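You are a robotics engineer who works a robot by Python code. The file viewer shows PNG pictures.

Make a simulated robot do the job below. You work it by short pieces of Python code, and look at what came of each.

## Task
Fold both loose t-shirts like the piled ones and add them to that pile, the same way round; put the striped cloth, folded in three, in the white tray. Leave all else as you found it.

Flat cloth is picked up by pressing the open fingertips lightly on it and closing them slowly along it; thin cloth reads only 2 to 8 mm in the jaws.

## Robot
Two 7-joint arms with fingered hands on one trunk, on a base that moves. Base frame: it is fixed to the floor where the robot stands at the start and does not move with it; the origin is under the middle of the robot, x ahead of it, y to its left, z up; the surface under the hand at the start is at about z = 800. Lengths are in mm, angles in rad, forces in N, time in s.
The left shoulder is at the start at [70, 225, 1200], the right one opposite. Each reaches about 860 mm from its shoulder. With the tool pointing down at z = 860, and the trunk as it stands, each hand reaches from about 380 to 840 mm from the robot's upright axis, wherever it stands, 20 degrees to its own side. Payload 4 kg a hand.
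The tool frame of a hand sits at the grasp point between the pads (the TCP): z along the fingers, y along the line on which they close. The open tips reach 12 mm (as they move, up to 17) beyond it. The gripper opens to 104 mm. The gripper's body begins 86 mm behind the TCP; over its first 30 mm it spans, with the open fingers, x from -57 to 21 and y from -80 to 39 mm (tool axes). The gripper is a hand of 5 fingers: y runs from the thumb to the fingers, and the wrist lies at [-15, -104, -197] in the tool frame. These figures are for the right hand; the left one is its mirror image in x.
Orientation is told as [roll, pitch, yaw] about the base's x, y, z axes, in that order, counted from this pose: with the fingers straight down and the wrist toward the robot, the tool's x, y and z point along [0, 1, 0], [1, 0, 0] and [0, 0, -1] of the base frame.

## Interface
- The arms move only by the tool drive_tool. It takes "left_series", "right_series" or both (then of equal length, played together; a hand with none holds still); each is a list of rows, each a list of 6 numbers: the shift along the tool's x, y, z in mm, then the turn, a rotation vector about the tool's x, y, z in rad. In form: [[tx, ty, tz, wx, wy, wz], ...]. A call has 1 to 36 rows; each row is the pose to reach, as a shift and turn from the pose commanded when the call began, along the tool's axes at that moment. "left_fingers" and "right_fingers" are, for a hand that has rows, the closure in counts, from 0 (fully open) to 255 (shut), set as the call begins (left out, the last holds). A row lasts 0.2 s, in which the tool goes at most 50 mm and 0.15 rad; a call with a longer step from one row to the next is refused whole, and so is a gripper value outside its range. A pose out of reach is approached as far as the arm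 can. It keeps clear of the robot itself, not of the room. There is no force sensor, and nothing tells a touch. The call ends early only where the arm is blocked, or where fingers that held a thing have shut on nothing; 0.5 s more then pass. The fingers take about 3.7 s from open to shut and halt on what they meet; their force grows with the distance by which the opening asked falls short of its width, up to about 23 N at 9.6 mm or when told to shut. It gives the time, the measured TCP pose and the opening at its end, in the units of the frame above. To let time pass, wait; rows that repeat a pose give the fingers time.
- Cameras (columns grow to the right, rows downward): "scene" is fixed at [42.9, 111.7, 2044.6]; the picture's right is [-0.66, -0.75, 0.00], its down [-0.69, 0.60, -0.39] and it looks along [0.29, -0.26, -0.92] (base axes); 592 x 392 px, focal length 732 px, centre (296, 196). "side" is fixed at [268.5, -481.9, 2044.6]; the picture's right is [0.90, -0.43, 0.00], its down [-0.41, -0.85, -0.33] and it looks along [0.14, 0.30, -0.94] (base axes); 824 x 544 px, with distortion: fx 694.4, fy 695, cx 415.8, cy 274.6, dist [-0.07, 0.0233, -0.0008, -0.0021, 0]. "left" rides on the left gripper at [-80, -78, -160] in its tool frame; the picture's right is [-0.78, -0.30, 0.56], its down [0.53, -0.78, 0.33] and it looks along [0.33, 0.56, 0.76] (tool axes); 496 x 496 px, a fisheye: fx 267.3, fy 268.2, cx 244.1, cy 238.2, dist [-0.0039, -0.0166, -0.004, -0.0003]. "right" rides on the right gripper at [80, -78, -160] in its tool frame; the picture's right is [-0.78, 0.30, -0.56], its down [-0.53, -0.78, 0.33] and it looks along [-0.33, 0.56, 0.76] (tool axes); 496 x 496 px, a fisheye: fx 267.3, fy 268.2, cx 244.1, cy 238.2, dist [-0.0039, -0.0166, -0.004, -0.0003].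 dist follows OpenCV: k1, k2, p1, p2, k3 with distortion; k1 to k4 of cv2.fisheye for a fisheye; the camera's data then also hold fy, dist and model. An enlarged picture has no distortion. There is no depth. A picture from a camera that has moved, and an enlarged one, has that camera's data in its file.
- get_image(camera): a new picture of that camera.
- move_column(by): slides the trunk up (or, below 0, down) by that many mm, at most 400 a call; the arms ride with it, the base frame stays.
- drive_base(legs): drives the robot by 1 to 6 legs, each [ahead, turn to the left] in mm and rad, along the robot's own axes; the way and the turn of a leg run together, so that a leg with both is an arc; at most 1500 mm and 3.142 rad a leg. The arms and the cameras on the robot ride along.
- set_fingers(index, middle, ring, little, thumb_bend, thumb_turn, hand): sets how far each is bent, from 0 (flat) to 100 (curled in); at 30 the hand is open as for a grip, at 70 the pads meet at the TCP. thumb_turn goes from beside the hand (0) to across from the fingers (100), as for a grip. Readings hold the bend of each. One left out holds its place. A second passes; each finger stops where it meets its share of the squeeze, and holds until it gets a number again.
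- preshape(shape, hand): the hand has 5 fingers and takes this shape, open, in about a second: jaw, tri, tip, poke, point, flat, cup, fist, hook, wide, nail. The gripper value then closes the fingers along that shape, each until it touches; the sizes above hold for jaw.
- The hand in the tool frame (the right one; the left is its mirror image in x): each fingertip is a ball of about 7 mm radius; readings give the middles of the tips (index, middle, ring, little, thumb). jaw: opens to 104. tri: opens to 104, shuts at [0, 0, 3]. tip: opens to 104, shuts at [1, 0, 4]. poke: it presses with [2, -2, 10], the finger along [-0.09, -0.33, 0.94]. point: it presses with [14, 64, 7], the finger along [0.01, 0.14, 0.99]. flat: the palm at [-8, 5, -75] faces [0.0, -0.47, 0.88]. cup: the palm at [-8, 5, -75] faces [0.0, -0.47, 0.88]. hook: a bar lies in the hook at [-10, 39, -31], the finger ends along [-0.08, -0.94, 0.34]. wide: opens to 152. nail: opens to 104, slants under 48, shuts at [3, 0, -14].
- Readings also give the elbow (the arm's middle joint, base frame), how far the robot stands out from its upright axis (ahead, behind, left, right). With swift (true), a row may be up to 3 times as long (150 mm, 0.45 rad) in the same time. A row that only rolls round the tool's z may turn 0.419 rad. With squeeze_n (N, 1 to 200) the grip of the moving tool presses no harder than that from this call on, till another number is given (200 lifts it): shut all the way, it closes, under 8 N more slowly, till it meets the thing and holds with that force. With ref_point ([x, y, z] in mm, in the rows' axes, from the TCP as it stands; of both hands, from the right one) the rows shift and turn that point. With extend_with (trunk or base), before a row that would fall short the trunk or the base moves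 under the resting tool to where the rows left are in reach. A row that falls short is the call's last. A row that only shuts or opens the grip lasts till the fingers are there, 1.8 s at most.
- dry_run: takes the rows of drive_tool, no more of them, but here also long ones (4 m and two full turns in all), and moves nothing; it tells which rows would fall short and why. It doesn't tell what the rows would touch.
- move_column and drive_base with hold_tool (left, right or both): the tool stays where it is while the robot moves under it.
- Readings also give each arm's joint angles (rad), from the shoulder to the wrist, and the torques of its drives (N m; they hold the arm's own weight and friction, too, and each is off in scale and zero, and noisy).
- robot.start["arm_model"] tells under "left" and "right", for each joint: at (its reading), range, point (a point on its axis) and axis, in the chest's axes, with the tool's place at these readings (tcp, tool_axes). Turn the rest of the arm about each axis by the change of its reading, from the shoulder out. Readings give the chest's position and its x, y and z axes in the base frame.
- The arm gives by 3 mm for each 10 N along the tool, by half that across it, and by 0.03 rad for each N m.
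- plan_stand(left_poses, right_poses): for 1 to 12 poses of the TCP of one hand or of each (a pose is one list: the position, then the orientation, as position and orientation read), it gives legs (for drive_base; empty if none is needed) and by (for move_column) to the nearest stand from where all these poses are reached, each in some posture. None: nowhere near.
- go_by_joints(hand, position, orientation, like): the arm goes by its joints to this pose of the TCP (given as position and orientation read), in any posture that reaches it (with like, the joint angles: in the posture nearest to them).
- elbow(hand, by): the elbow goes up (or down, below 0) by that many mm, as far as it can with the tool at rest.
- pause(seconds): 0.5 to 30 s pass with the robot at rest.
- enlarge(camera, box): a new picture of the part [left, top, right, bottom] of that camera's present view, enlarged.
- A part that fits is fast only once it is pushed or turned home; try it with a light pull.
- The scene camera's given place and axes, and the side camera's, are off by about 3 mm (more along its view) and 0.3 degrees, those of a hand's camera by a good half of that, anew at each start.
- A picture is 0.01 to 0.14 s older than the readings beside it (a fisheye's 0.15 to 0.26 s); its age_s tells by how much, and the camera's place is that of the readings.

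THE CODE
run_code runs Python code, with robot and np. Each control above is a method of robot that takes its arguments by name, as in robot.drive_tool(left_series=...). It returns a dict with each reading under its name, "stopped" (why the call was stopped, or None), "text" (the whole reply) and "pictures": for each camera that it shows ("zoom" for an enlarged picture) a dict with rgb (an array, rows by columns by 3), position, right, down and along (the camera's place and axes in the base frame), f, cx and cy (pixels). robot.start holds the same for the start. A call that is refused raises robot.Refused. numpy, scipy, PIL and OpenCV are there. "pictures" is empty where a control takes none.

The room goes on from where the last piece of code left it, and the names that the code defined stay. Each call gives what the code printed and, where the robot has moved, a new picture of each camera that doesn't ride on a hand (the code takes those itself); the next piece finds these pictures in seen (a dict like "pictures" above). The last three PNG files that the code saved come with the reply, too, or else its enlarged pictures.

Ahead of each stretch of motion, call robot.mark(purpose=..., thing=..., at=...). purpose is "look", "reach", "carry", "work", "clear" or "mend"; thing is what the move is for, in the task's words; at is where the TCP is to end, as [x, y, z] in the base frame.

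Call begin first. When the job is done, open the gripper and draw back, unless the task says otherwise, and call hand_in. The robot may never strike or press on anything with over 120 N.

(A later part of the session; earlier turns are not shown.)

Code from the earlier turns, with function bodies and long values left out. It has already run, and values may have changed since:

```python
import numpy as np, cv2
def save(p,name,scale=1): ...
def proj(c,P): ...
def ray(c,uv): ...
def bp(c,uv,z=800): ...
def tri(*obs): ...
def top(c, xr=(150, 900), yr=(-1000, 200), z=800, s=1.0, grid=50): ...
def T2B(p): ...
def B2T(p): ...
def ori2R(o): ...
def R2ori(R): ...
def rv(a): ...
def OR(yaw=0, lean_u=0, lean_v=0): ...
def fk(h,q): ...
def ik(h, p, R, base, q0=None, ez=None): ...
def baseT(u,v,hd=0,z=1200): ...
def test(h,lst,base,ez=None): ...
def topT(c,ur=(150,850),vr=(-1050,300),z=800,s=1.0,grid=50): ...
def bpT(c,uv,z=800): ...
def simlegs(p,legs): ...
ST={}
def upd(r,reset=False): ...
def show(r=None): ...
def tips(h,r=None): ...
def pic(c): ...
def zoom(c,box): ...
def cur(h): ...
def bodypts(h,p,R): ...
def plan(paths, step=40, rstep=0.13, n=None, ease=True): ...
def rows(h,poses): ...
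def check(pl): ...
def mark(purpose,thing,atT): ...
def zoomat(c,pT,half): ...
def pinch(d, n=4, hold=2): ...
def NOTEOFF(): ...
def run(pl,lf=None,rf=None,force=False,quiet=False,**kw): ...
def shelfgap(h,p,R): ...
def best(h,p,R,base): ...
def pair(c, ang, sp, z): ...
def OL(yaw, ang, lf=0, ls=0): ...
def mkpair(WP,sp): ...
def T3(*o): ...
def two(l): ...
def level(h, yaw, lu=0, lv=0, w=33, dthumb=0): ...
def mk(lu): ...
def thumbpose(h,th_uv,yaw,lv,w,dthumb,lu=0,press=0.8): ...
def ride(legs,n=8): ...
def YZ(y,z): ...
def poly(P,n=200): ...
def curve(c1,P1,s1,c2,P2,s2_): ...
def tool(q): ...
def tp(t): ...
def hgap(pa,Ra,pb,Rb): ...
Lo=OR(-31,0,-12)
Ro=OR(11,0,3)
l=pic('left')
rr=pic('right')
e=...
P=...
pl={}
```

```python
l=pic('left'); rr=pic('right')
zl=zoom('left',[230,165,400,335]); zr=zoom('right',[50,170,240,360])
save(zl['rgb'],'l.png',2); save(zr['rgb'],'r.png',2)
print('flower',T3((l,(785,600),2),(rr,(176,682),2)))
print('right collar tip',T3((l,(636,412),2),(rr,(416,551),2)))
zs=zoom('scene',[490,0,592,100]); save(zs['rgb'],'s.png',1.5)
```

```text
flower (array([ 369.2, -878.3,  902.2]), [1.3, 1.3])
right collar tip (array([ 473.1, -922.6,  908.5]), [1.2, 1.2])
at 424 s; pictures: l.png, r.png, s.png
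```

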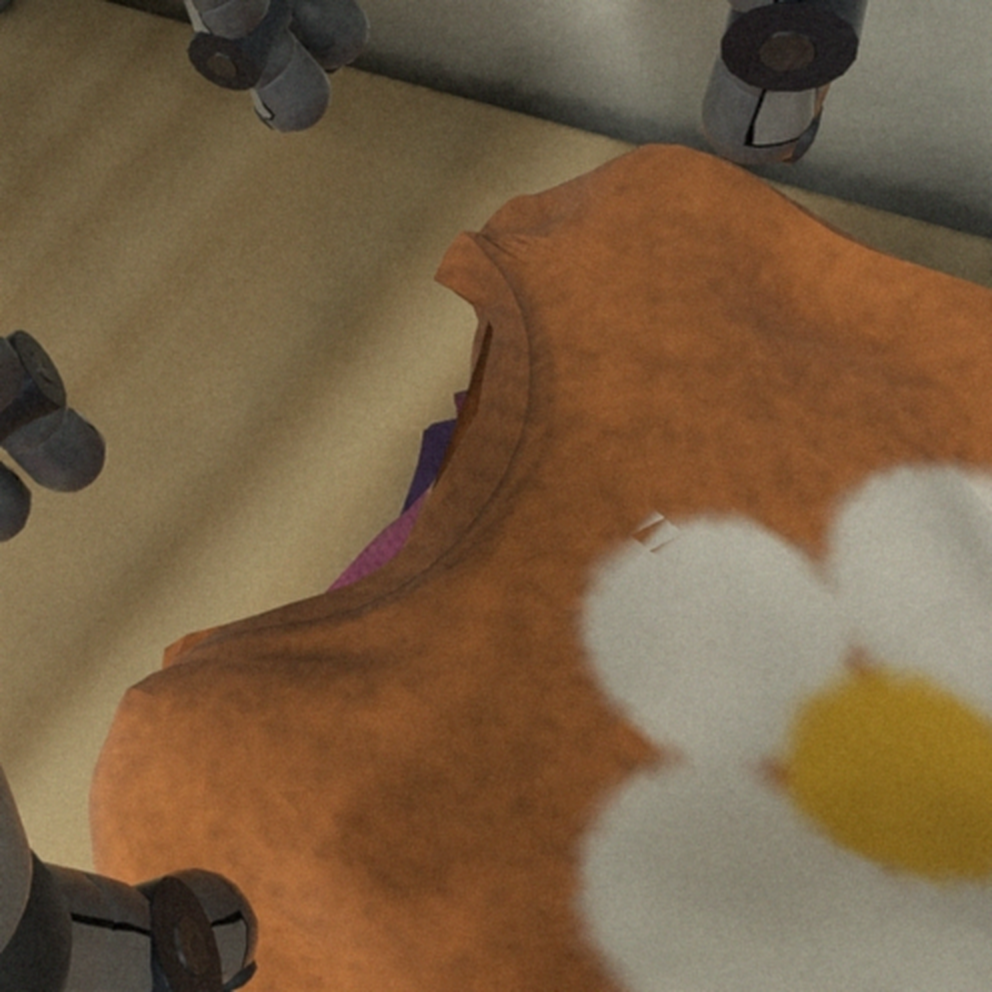

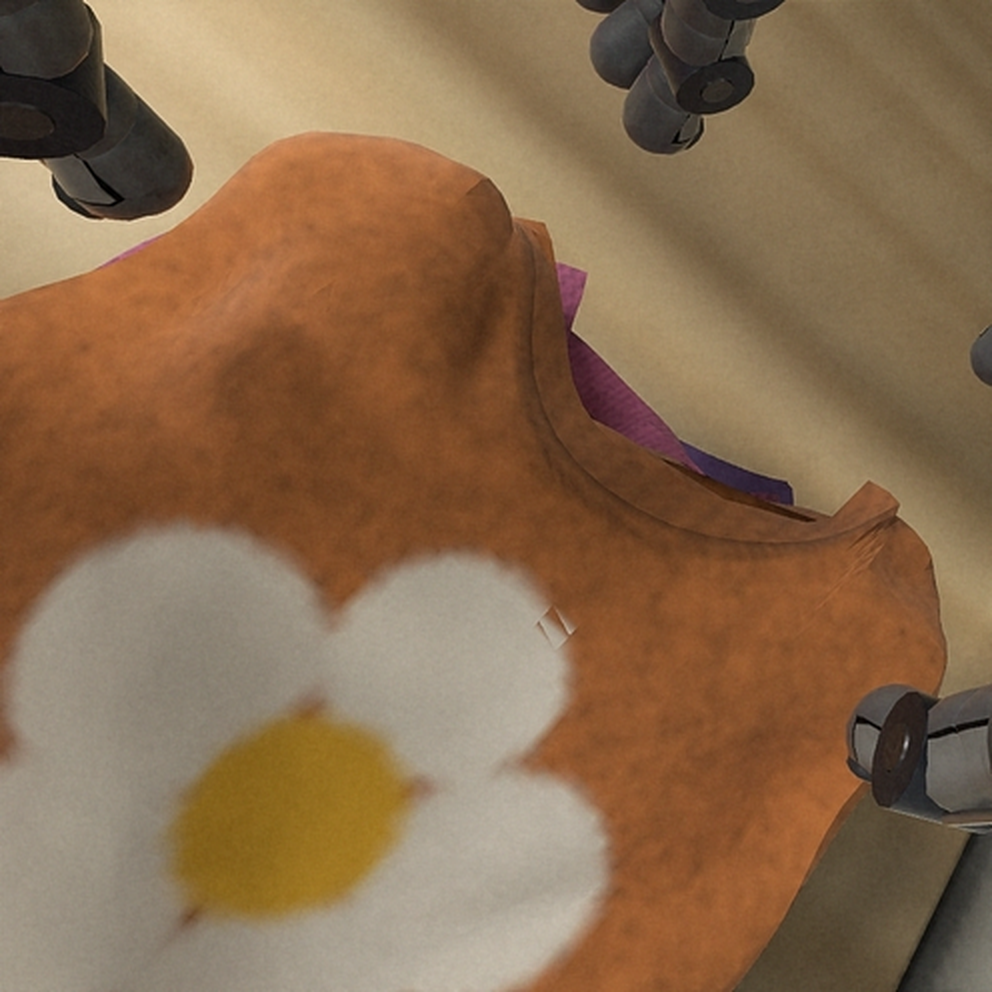

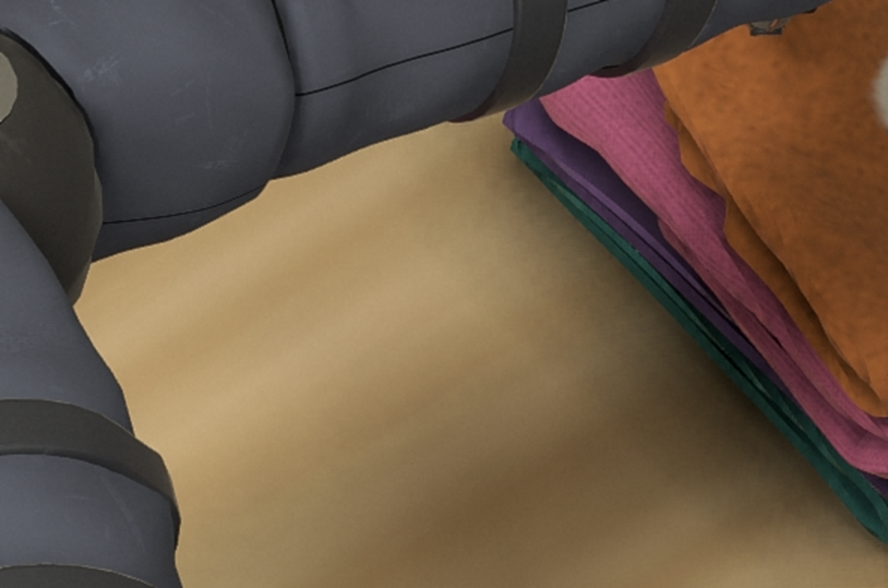

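```python
for nm,a,b in[('L shoulder seam',(135,690),(487,180)),('L collar tip',(168,655),(545,225)),('R collar tip',(437,278),(870,482)),('R collar seam',(478,234),(897,514)),('petal mark',(655,533),(555,628)),('flower notch',(855,657),(314,706))]:
    print(nm,T3((zl,a,2),(zr,b,2)))
for x in curve(zl,[(95,850),(92,780),(110,725),(135,690)],2,zr,[(180,225),(240,170),(310,133),(400,143),(487,180)],2): print(x)
print()
for x in curve(zl,[(500,208),(560,188),(620,160),(680,146),(750,175),(850,238)],2,zr,[(905,520),(935,580),(945,660),(920,720),(860,790)],2): print(x)
```

```text
L shoulder seam (array([ 468.6, -822.3,  912. ]), [0.6, 0.6])
L collar tip (array([ 477.9, -831.9,  894.9]), [0.7, 0.7])
R collar tip (array([ 480.4, -924.8,  895.4]), [1.0, 1.0])
R collar seam (array([ 474.5, -933. ,  902.9]), [0.9, 0.9])
petal mark (array([ 411.1, -890.1,  911. ]), [1.7, 1.7])
flower notch (array([ 376.7, -873.2,  945.9]), [1.4, 1.4])
(array([ 467.1, -795.8,  893.3]), 0.1)
(array([ 493.1, -803.7,  862.8]), 1.3)
(array([ 453.8, -815.4,  933.6]), 1.6)
(array([ 463.5, -822.1,  920.1]), 0.6)

(array([ 467.4, -932.5,  915.1]), 0.0)
(array([ 467.3, -948.2,  902.7]), 0.1)
(array([ 456.5, -952.7,  910.3]), 0.1)
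(array([ 447.5, -957.7,  912. ]), 0.0)
(array([ 437.8, -962.3,  902.8]), 0.1)
(array([ 422.2, -962.9,  891.5]), 1.4)
at 424 s; pictures: none, as the robot has not moved
```

```python
sc=pic('scene')
for p in[(470,-790,900),(450,-785,880),(470,-785,870),(420,-785,890)]: print(p,np.round(proj(sc,T2B(p))))
Lw=OR(-45,0,-8)
pl=plan({'left':[((455,-760,955),OR(-36,0,-11)),((470,-640,900),Lw)]},step=30)
check(pl)
p,R=pl['left'][-1]; print('cam',np.round(p+B2T(R@np.array([-80,-78,-160]))))
```

```text
(470, -790, 900) [542.   3.]
(450, -785, 880) [544.  18.]
(470, -785, 870) [536.  14.]
(420, -785, 890) [557.  25.]
left 8 rows; shelf gap 93
every row is in reach
cam [ 358. -619. 1059.]
at 424 s; pictures: scene, side
```

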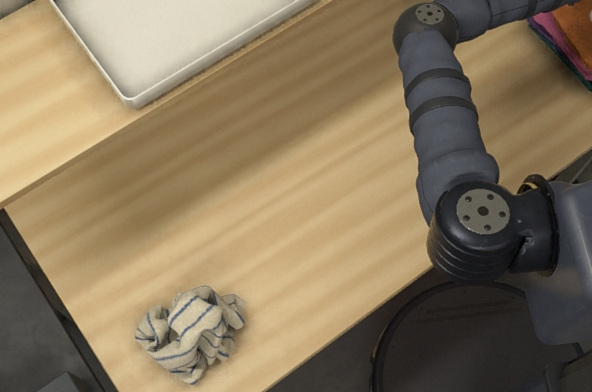

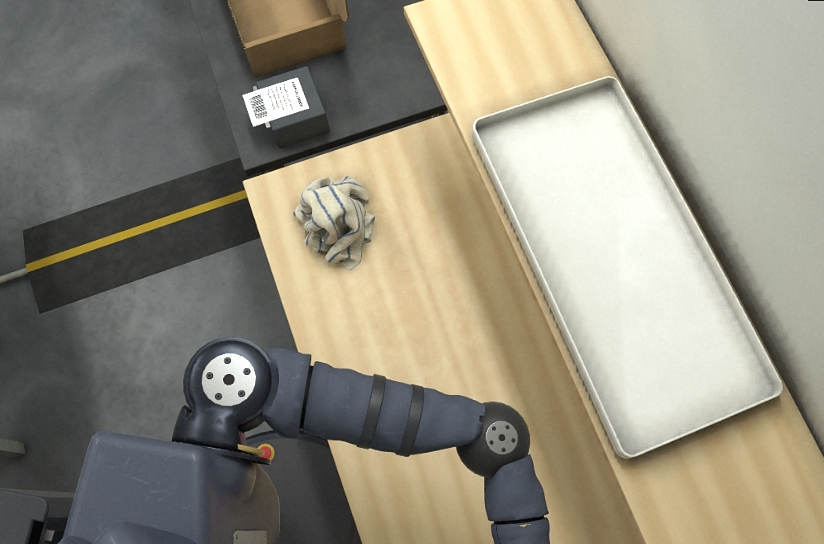

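```python
mark('clear','orange t-shirt',(500,-650,880))
Lw=OR(-50,0,-8)
pl=plan({'left':[((458,-755,952),OR(-36,0,-11)),((480,-685,925),OR(-44,0,-10)),((500,-650,880),Lw)]},step=30)
if check(pl):
    run(pl)
    l2=pic('left'); save(l2['rgb'],'l.png',2)
    z=zoomat('left',(440,-800,875),70); save(z['rgb'],'z.png',2); zl2=z
    zs=zoom('scene',[500,0,592,65]); save(zs['rgb'],'s.png',1.8)
```

```text
left 9 rows; shelf gap 87
every row is in reach
t 426.4 stopped None base [ -20. -401.] -0.514 chest z 1199.5
left [ 500.4 -650.   879.8] dev [ 0.4  0.  -0.2] w 62.3 el [ 474. -234. 1136.] q [ 1.36  0.58 -1.72  1.77  0.66 -0.88  1.22]
right [ 461.9 -938.1  946.7] dev [ 0.2  0.1 -0.3] w 62.9 el [  66. -911. 1083.] q [ 1.09  0.61 -0.82  1.14  1.3  -1.2  -0.38]
at 426 s; pictures: scene, side, l.png, z.png, s.png
```

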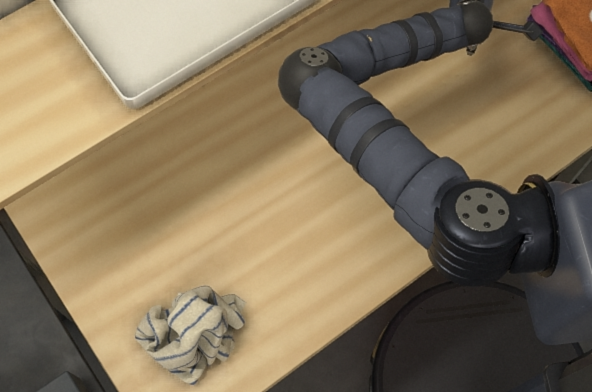

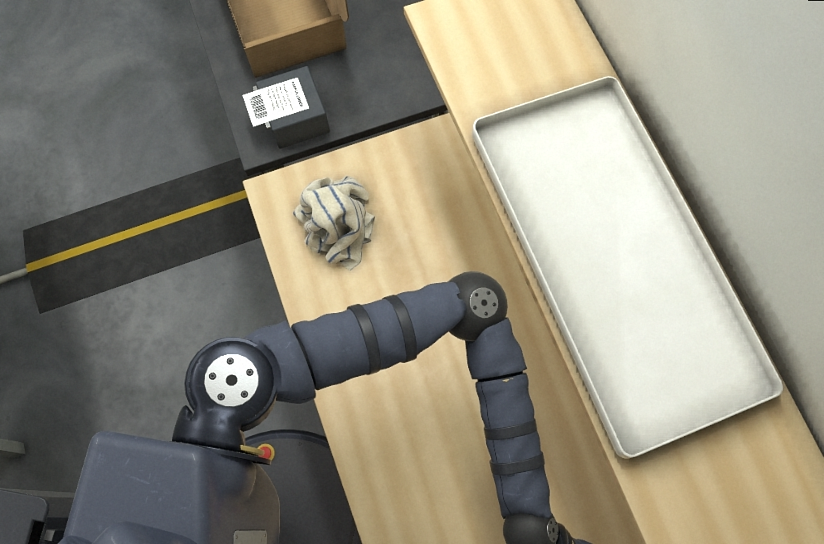

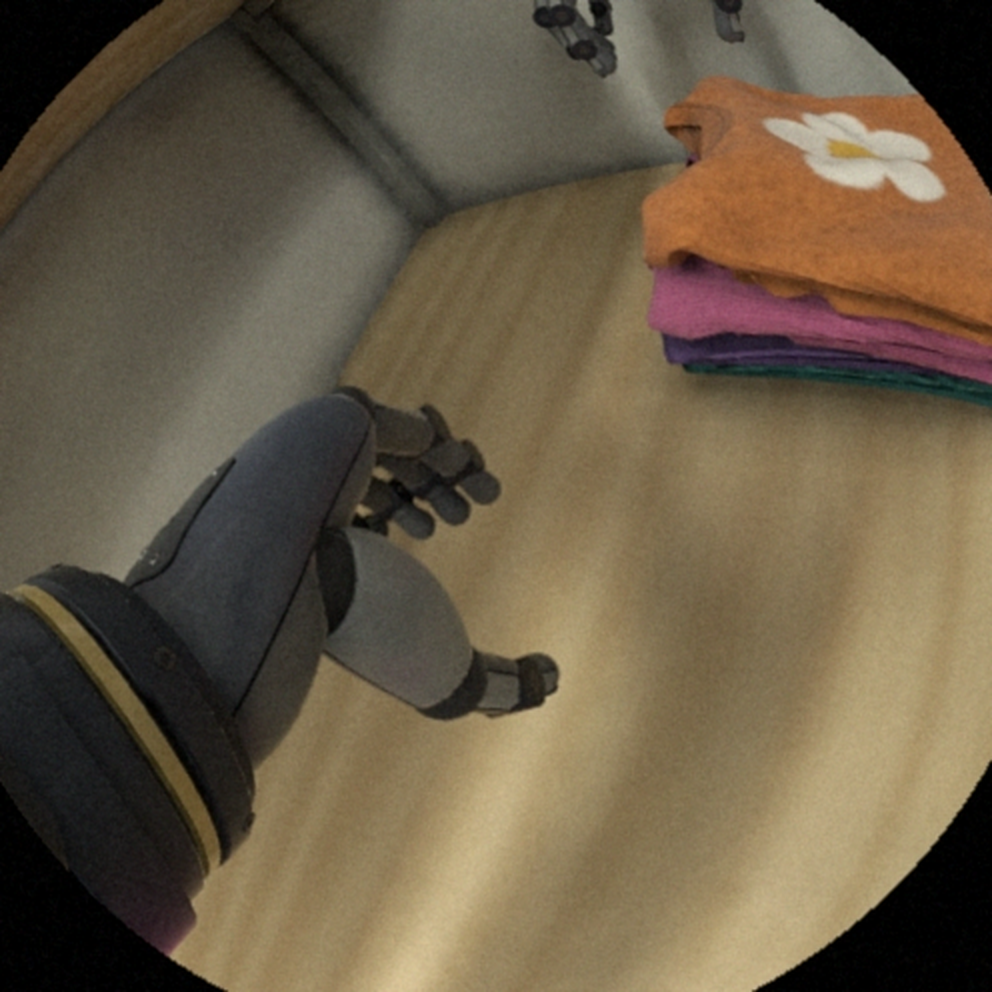

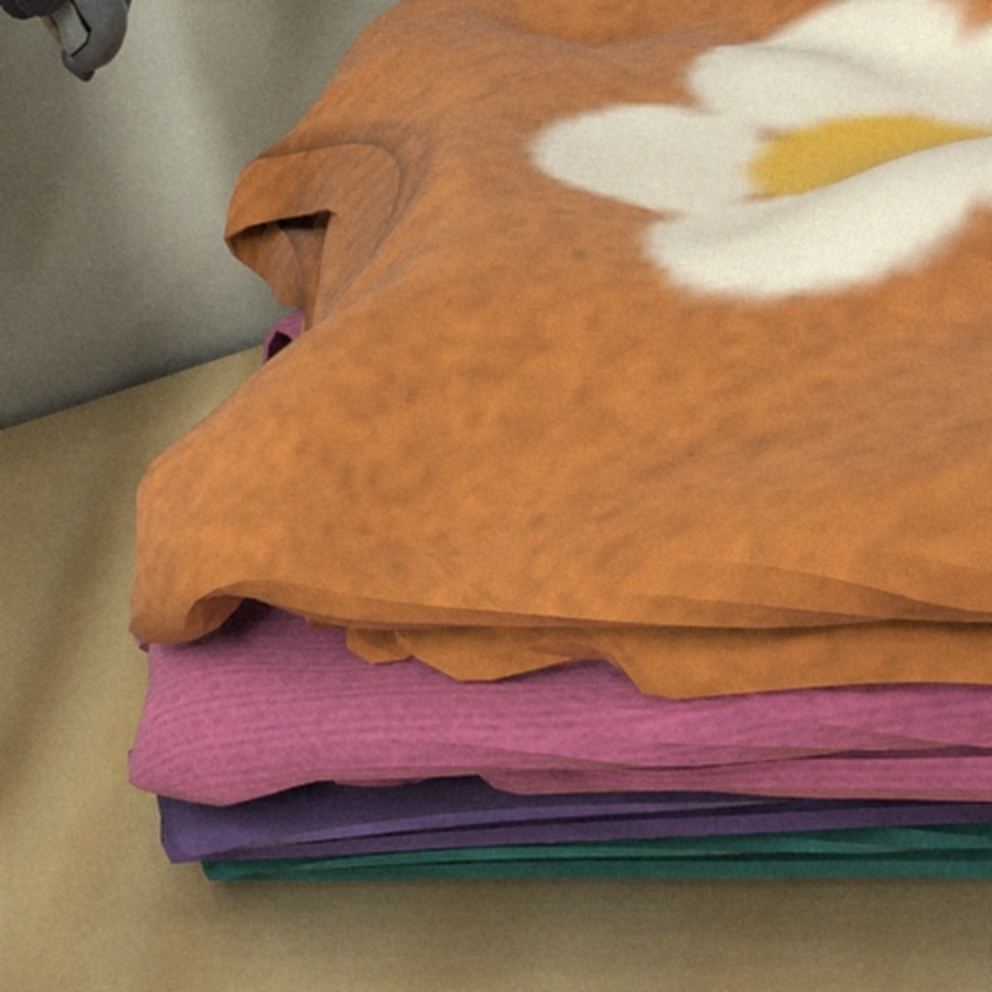

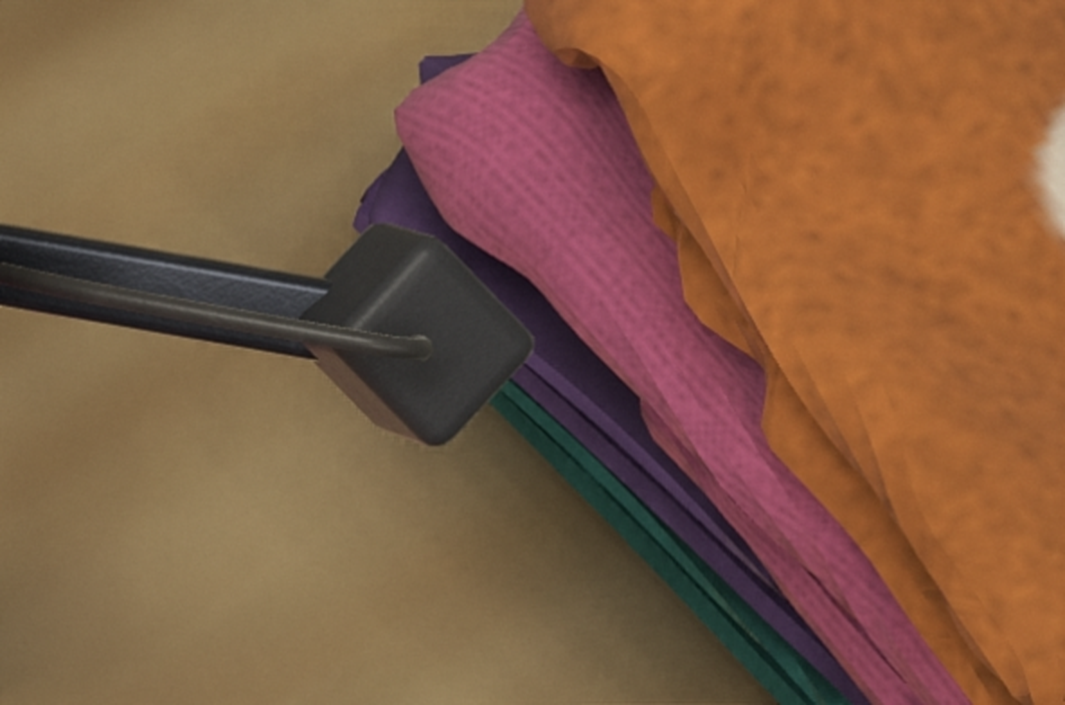

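```python
for nm,a,b in[('arch top edge',(243,597),(604,68)),('hook tip',(222,622),(585,67)),('hook outer',(140,640),(545,40)),('pleat1',(350,645),(654,205)),('pleat2',(465,681),(687,300)),('pleat3',(665,698),(766,425)),('notch',(610,660),(762,372)),('pink corner',(130,780),(397,115))]:
    print(nm,T3((zl2,a,2),(zs,b,1.8)))
print('R collar tip',T3((zl2,(226,238),2),(zr,(870,482),2)))
print(np.round(B2T(zl2['position'])))
for v in(-785,-795,-805):
    out=[]
    for q in[(140,490),(133,630),(165,643),(215,625),(240,597),(300,610),(350,630),(460,627),(620,625)]:
        o=B2T(zl2['position']); d=bpT(zl2,np.array(q)/2,850)-o; out.append(np.round((o+d*(v-o[1])/d[1])[[0,2]]).astype(int).tolist())
    print(v,out)
print(robot.start['arm_model'].keys()); print([k for k in ST.keys()])
```

```text
arch top edge (array([ 463.5, -814.9,  876.1]), [1.8, 1.8])
hook tip (array([ 470.4, -820.6,  865.7]), [1.0, 1.0])
hook outer (array([ 478.6, -808.5,  876.6]), [3.1, 3.1])
pleat1 (array([ 443.3, -812.6,  861.2]), [0.2, 0.2])
pleat2 (array([ 422.9, -800.7,  861.4]), [2.4, 2.4])
pleat3 (array([ 392.3, -784. ,  871. ]), [3.5, 3.5])
notch (array([ 400.2, -790.9,  872.8]), [2.9, 2.9])
pink corner (array([ 499.8, -815.4,  825.5]), [1.1, 1.1])
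R collar tip (array([ 484.8, -926.4,  888.5]), [1.8, 1.8])
[ 389. -621. 1037.]
-785 [[462, 926], [471, 898], [466, 894], [456, 896], [451, 901], [442, 896], [435, 890], [419, 887], [397, 882]]
-795 [[466, 919], [476, 890], [471, 885], [460, 887], [455, 893], [445, 887], [438, 881], [420, 878], [398, 873]]
-805 [[471, 912], [481, 881], [475, 876], [465, 879], [459, 884], [448, 879], [440, 872], [422, 868], [398, 863]]
dict_keys(['left', 'right'])
['stopped', 'text', 'time', 'left_position', 'left_orientation', 'left_grip_width', 'left_shape', 'left_bend', 'left_fingertips', 'left_joint angles', 'left_joint torques', 'left_elbow', 'right_position', 'right_orientation', 'right_grip_width', 'right_shape', 'right_bend', 'right_fingertips', 'right_joint angles', 'right_joint torques', 'right_elbow', 'trunk travel left (down, up)', 'robot x, y, heading', 'stands out', 'chest position', 'chest axes', "left joints allow a turn about the tool's z of", "right joints allow a turn about the tool's z of"]
at 426 s; pictures: none, as the robot has not moved
```

```python
for nm,(Ra,Rb) in {'a':(OR(-38,-14,-14),OR(12,-14,3)),'b':(OR(-42,-10,-16),OR(12,-18,2)),'c':(OR(-45,-16,-8),OR(12,-18,2))}.items():
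    a=np.array([468,-824,905.]); b=np.array([472,-935,903.])
    print(nm,hgap(a,Ra,b,Rb),np.round(B2T(Ra[:,1]),2),np.round(B2T(Rb[:,1]),2))
    check({'left':[(a+[0,0,35],Ra),(a,Ra),(a+[30,-6,12],Ra)],'right':[(b+[0,0,35],Rb),(b,Rb),(b+[30,2,12],Rb)]})
print(ST['stands out'])
print('orange fold corners',bpT(l,np.array([735,897])/2,880),bpT(rr,np.array([245,926])/2,880),bpT(l,np.array([985,530])/2,880))
```

```text
a (32, 1, 1) [ 0.78 -0.62 -0.04] [ 0.95  0.21 -0.23]
left 3 rows; shelf gap 44
right 3 rows; shelf gap 27
hand gap 24
every row is in reach
b (50, 1, 1) [ 0.75 -0.66  0.06] [ 0.93  0.21 -0.3 ]
left 3 rows; shelf gap 56
right 3 rows; shelf gap 30
hand gap 43
every row is in reach
c (27, 1, 1) [ 0.69 -0.71 -0.1 ] [ 0.93  0.21 -0.3 ]
left 3 rows; shelf gap 25
right 3 rows; shelf gap 30
hand gap 19
every row is in reach
[760.0, 270.0, 460.0, 480.0]
orange fold corners [ 312.82304898 -771.62134715  880.        ] [ 290.46338566 -957.10387379  880.        ] [ 294.82218703 -960.9605873   880.        ]
at 426 s; pictures: scene, side
```

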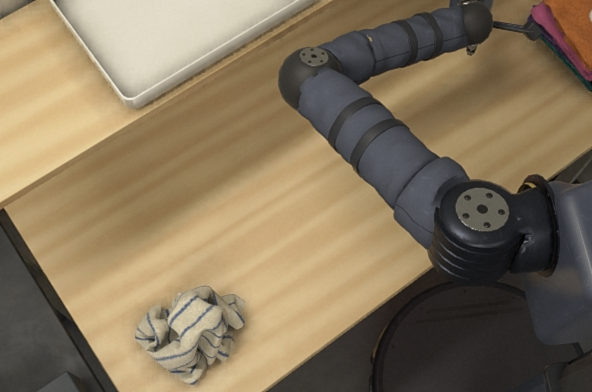

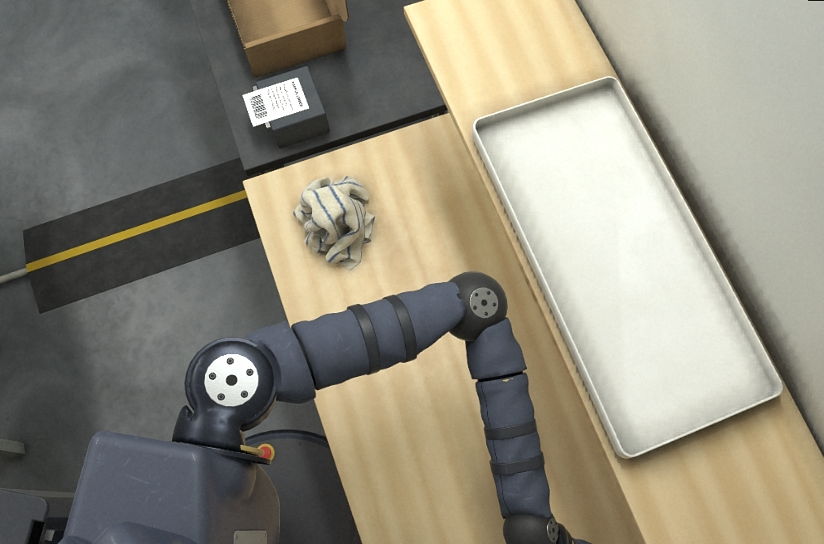

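```python
save(topT(l,(250,540),(-1010,-730),885,3,20),'l.png',1)
save(topT(rr,(250,540),(-1010,-730),885,3,20),'r.png',1)
```

```text
at 426 s; pictures: l.png, r.png
```

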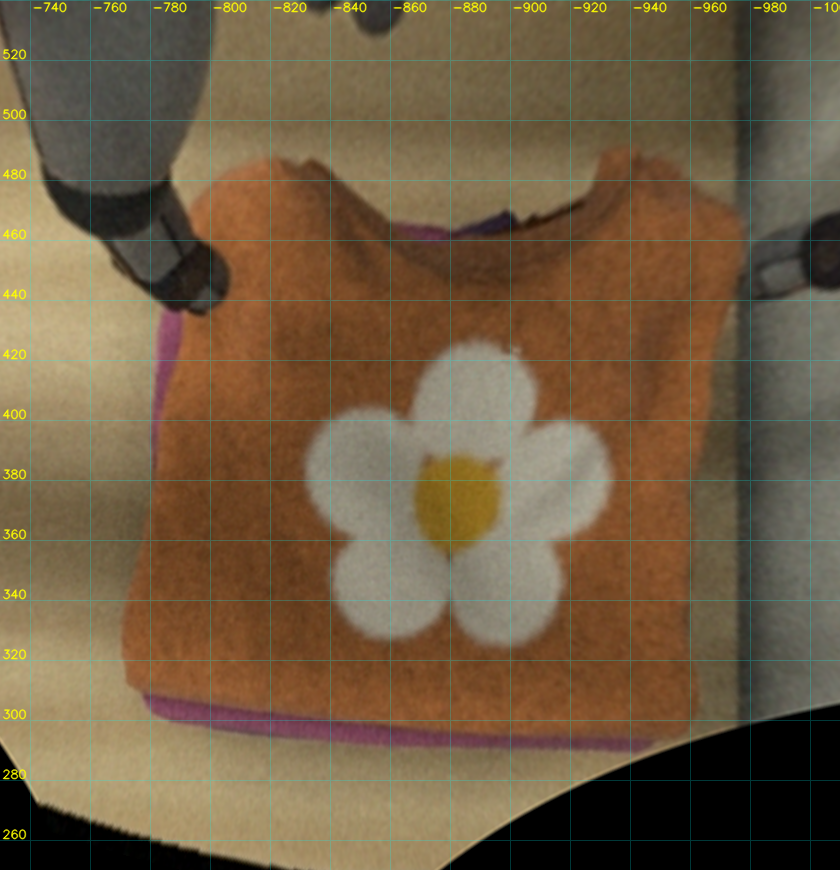

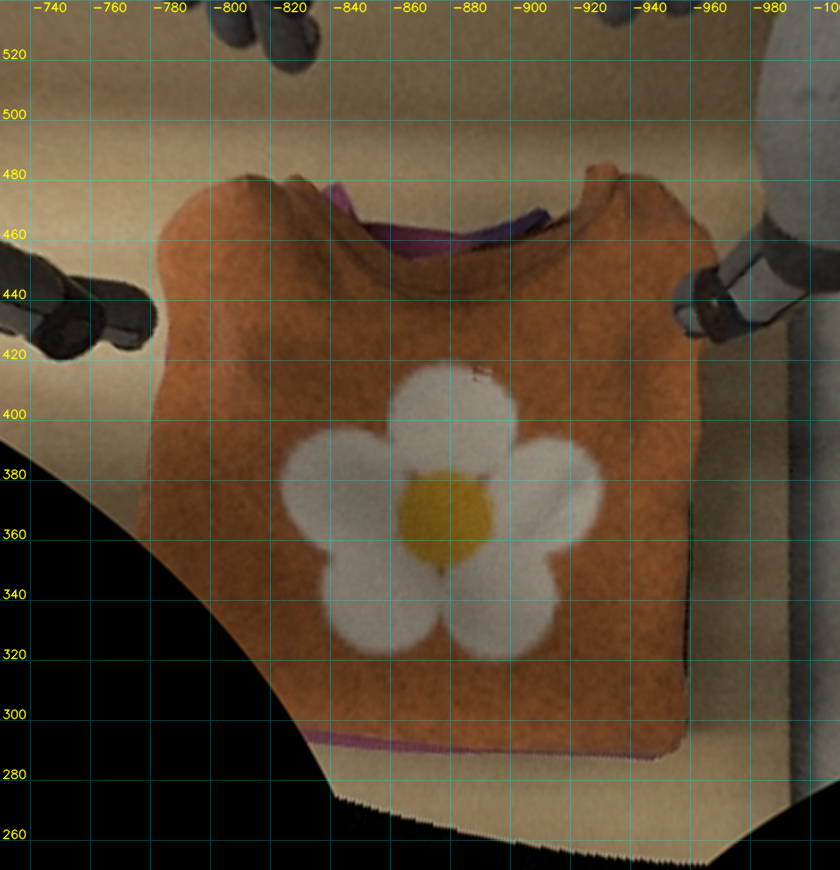

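```python
Ra,Rb=OR(-36,-20,-13),OR(12,-18,2)
a=np.array([467,-824,905.]); b=np.array([472,-934,903.])
def tipsat(h,p,R,w):
    sx=1 if h=='right' else -1; y=w/2+7
    return np.round([p+B2T(R@np.array(t)) for t in[(6*sx,y,4),(-11*sx,y,4),(-27*sx,y,0),(0,-y,3)]])
print(tipsat('left',a,Ra,44),tipsat('right',b,Rb,44),hgap(a,Ra,b,Rb))
ok=check({'left':[(a+[0,0,28],Ra),(a,Ra),(a+[30,-6,8],Ra)],'right':[(b+[0,0,28],Rb),(b,Rb),(b+[30,2,8],Rb)]})
pl=plan({'left':[((480,-700,935),OR(-44,-6,-10)),((462,-790,945),OR(-38,-16,-12)),(a+[0,0,30],Ra)],'right':[((464,-938,945),OR(11,-5,3)),((468,-936,940),OR(12,-14,2)),(b+[0,0,30],Rb)]},step=30)
if ok and check(pl):
    mark('mend','orange t-shirt',b)
    run(pl,lf=147,rf=147)
    for h in('left','right'): print(np.round(tips(h),1))
    save(pic('left')['rgb'],'l.png',2); save(pic('right')['rgb'],'r.png',2)
```

```text
[[ 485. -847.  899.]
 [ 494. -834.  893.]
 [ 504. -821.  891.]
 [ 443. -807.  906.]] [[ 497. -922.  891.]
 [ 500. -938.  890.]
 [ 504. -954.  892.]
 [ 444. -940.  909.]] (21, 1, 1)
left 3 rows; shelf gap 28
right 3 rows; shelf gap 31
hand gap 13
every row is in reach
left 9 rows; shelf gap 51
right 9 rows; shelf gap 26
hand gap 21
every row is in reach
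t 428.7 stopped None base [ -20. -401.] -0.514 chest z 1200.5
left [ 467.  -824.7  934.9] dev [-0.  -0.7 -0.1] w 44.5 el [ 435. -398. 1144.] q [ 1.4   0.07 -1.52  1.11  1.16 -0.96  1.13]
right [ 471.8 -934.3  933. ] dev [-0.2 -0.3  0. ] w 43.9 el [ 147. -871. 1126.] q [ 1.3   0.36 -0.94  0.69  1.25 -1.42 -0.48]
[[ 484.6 -847.1  929.5]
 [ 493.9 -834.4  922.5]
 [ 504.7 -821.8  920.1]
 [ 516.9 -809.2  925. ]
 [ 442.6 -806.7  936.4]]
[[ 496.3 -921.7  921.4]
 [ 499.3 -938.3  919.8]
 [ 505.3 -953.8  921.7]
 [ 514.1 -969.5  931.3]
 [ 442.7 -940.7  938.1]]
at 429 s; pictures: scene, side, l.png, r.png
```

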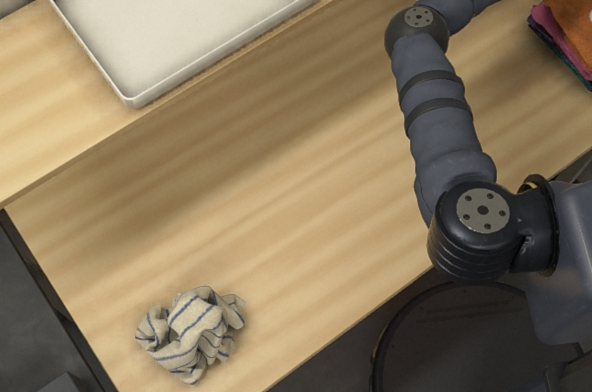

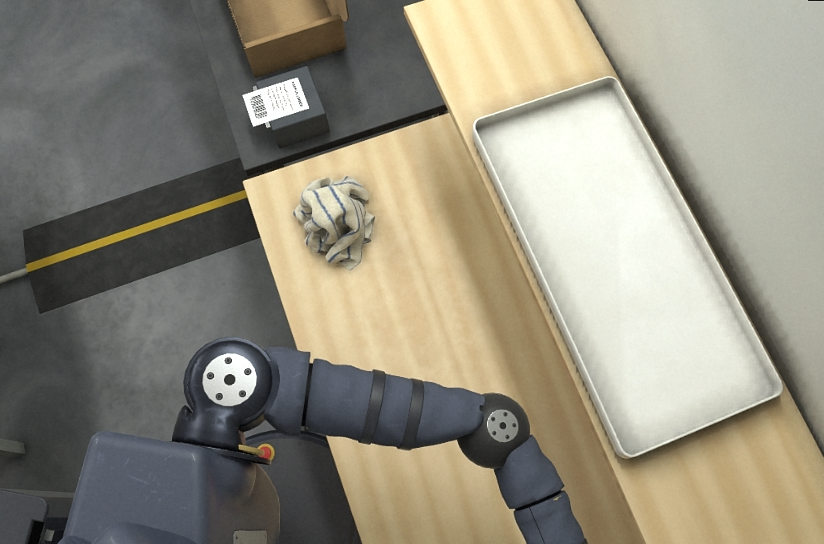

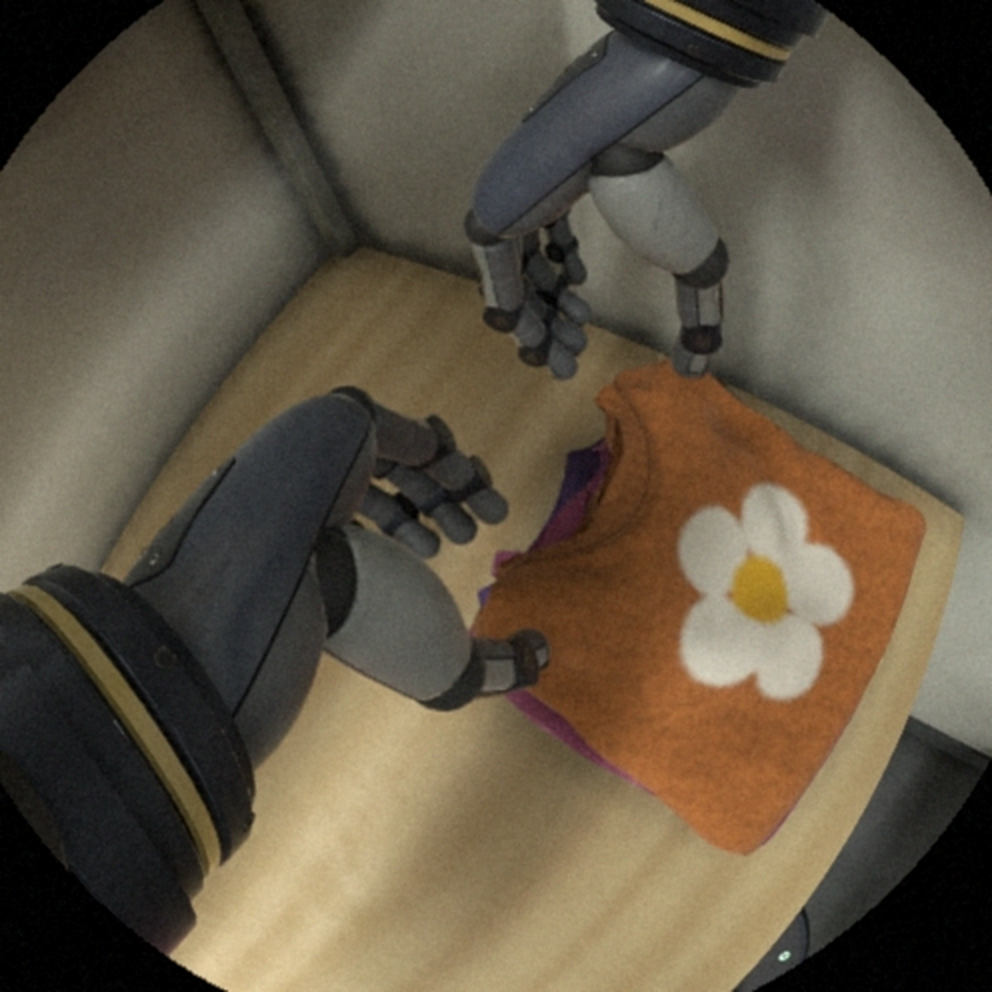

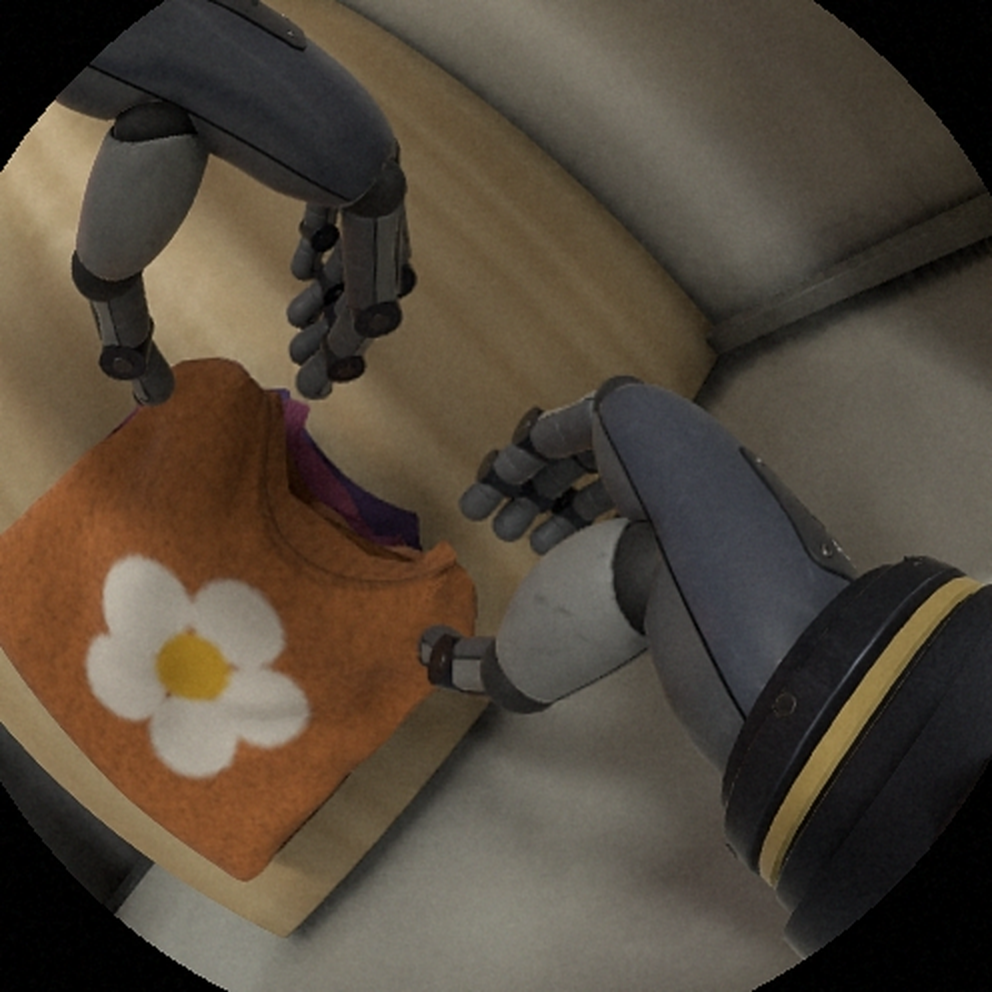

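```python
l=pic('left'); rr=pic('right')
zl=zoom('left',[225,165,385,325]); zr=zoom('right',[70,165,250,345])
save(zl['rgb'],'l.png',2); save(zr['rgb'],'r.png',2)
print(T3((l,(598,402),2),(rr,(446,543),2)),T3((l,(495,575),2),(rr,(283,398),2)),T3((l,(760,590),2),(rr,(193,667),2)))
```

```text
(array([ 480. , -925.2,  897.4]), [0.4, 0.4]) (array([ 481.6, -830.1,  882. ]), [1.1, 1.1]) (array([ 372.8, -877.9,  901.4]), [1.1, 1.1])
at 429 s; pictures: l.png, r.png
```

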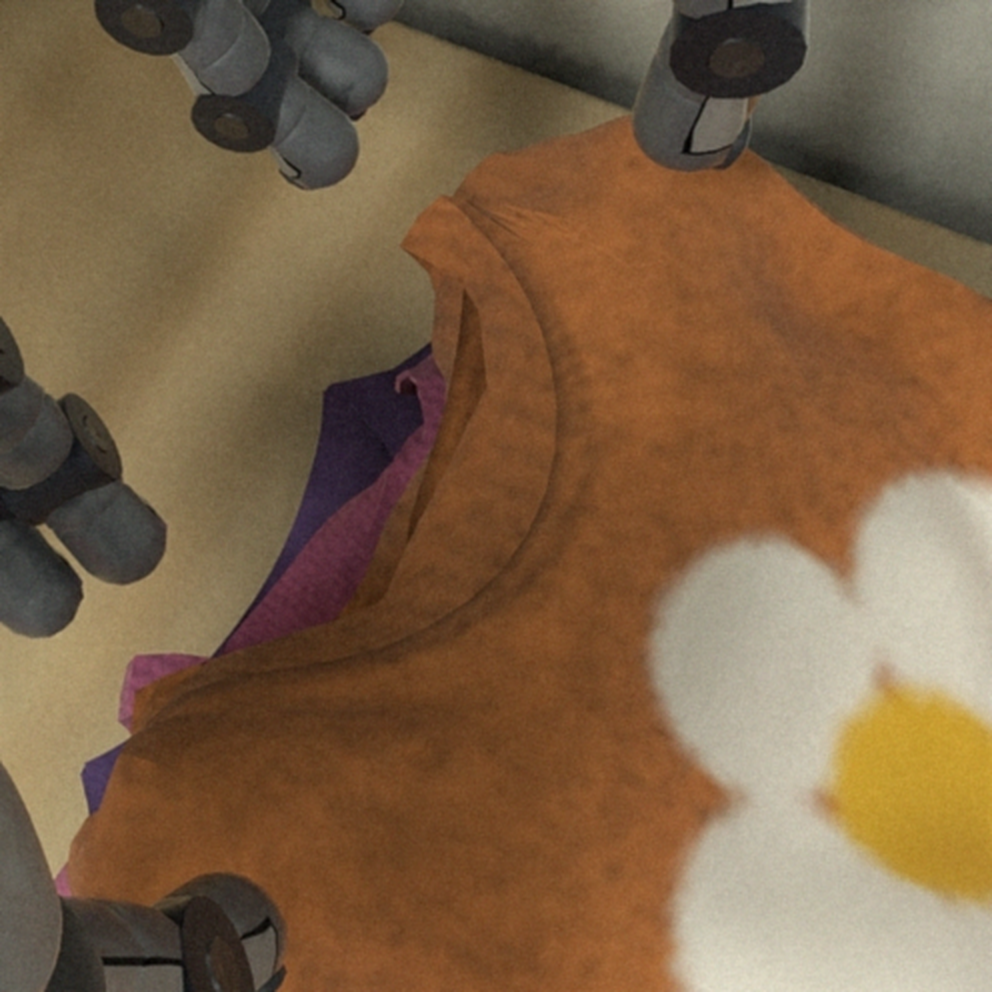

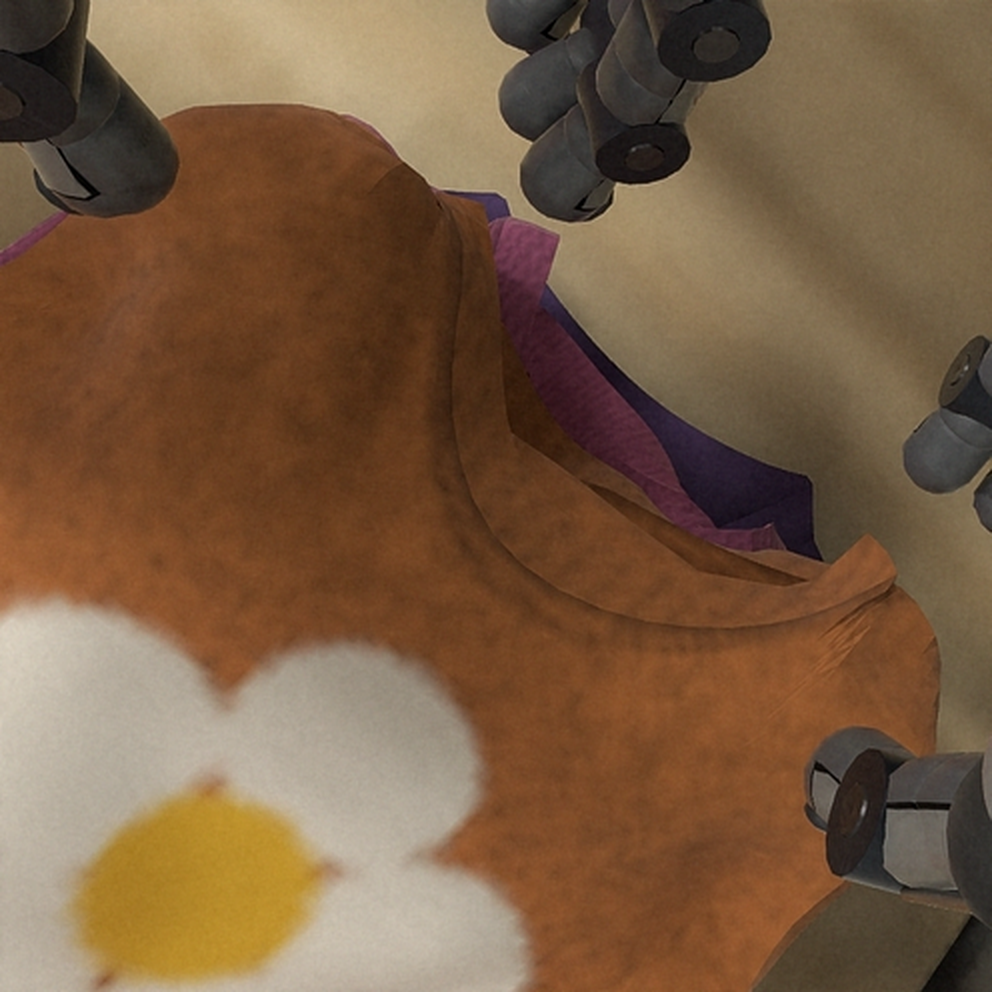

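```python
pl=plan({'left':[(a+[0,0,-3],Ra)],'right':[(b+[0,0,-2],Rb)]},step=12)
run(pl,quiet=True)
d={}
for h in('left','right'):
    y=B2T(cur(h)[1][:,1]); y[2]=0; y/=np.linalg.norm(y); d[h]=y*7+[0,0,-1]
pinch(d,n=7,hold=2)
save(pic('right')['rgb'],'r0.png',1.5)
pL,RL=cur('left'); pR,RR=cur('right')
pl=plan({'left':[(pL+[6,1,13],None),(pL+[20,3,17],None)],'right':[(pR+[6,-1,13],None),(pR+[17,-1,17],None)]},step=8)
check(pl); run(pl)
save(pic('left')['rgb'],'l.png',2); save(pic('right')['rgb'],'r.png',2)
```

```text
t 432.3 stopped None base [ -20. -401.] -0.514 chest z 1200.5
left [ 472.6 -828.5  900.6] dev [ 0.1 -0.2 -0.4] w 0.0 el [ 427. -405. 1125.] q [ 1.34  0.04 -1.53  1.03  1.14 -0.9   1.09]
right [ 479.2 -932.7  899.4] dev [ 0.3 -0.2 -0.6] w 0.0 el [ 158. -858. 1117.] q [ 1.27  0.3  -0.94  0.58  1.23 -1.35 -0.54]
left 6 rows; shelf gap 30
right 6 rows; shelf gap 32
hand gap 16
every row is in reach
t 434.4 stopped None base [ -20. -401.] -0.514 chest z 1200.5
left [ 492.5 -825.4  917.4] dev [-0.  -0.1 -0.6] w 0.0 el [ 430. -404. 1136.] q [ 1.37  0.05 -1.52  0.99  1.21 -0.91  1.02]
right [ 495.9 -933.5  916.1] dev [ 0.1 -0.1 -0.9] w 0.0 el [ 186. -834. 1145.] q [ 1.36  0.2  -0.94  0.35  1.23 -1.34 -0.64]
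at 435 s; pictures: scene, side, r0.png, l.png, r.png
```

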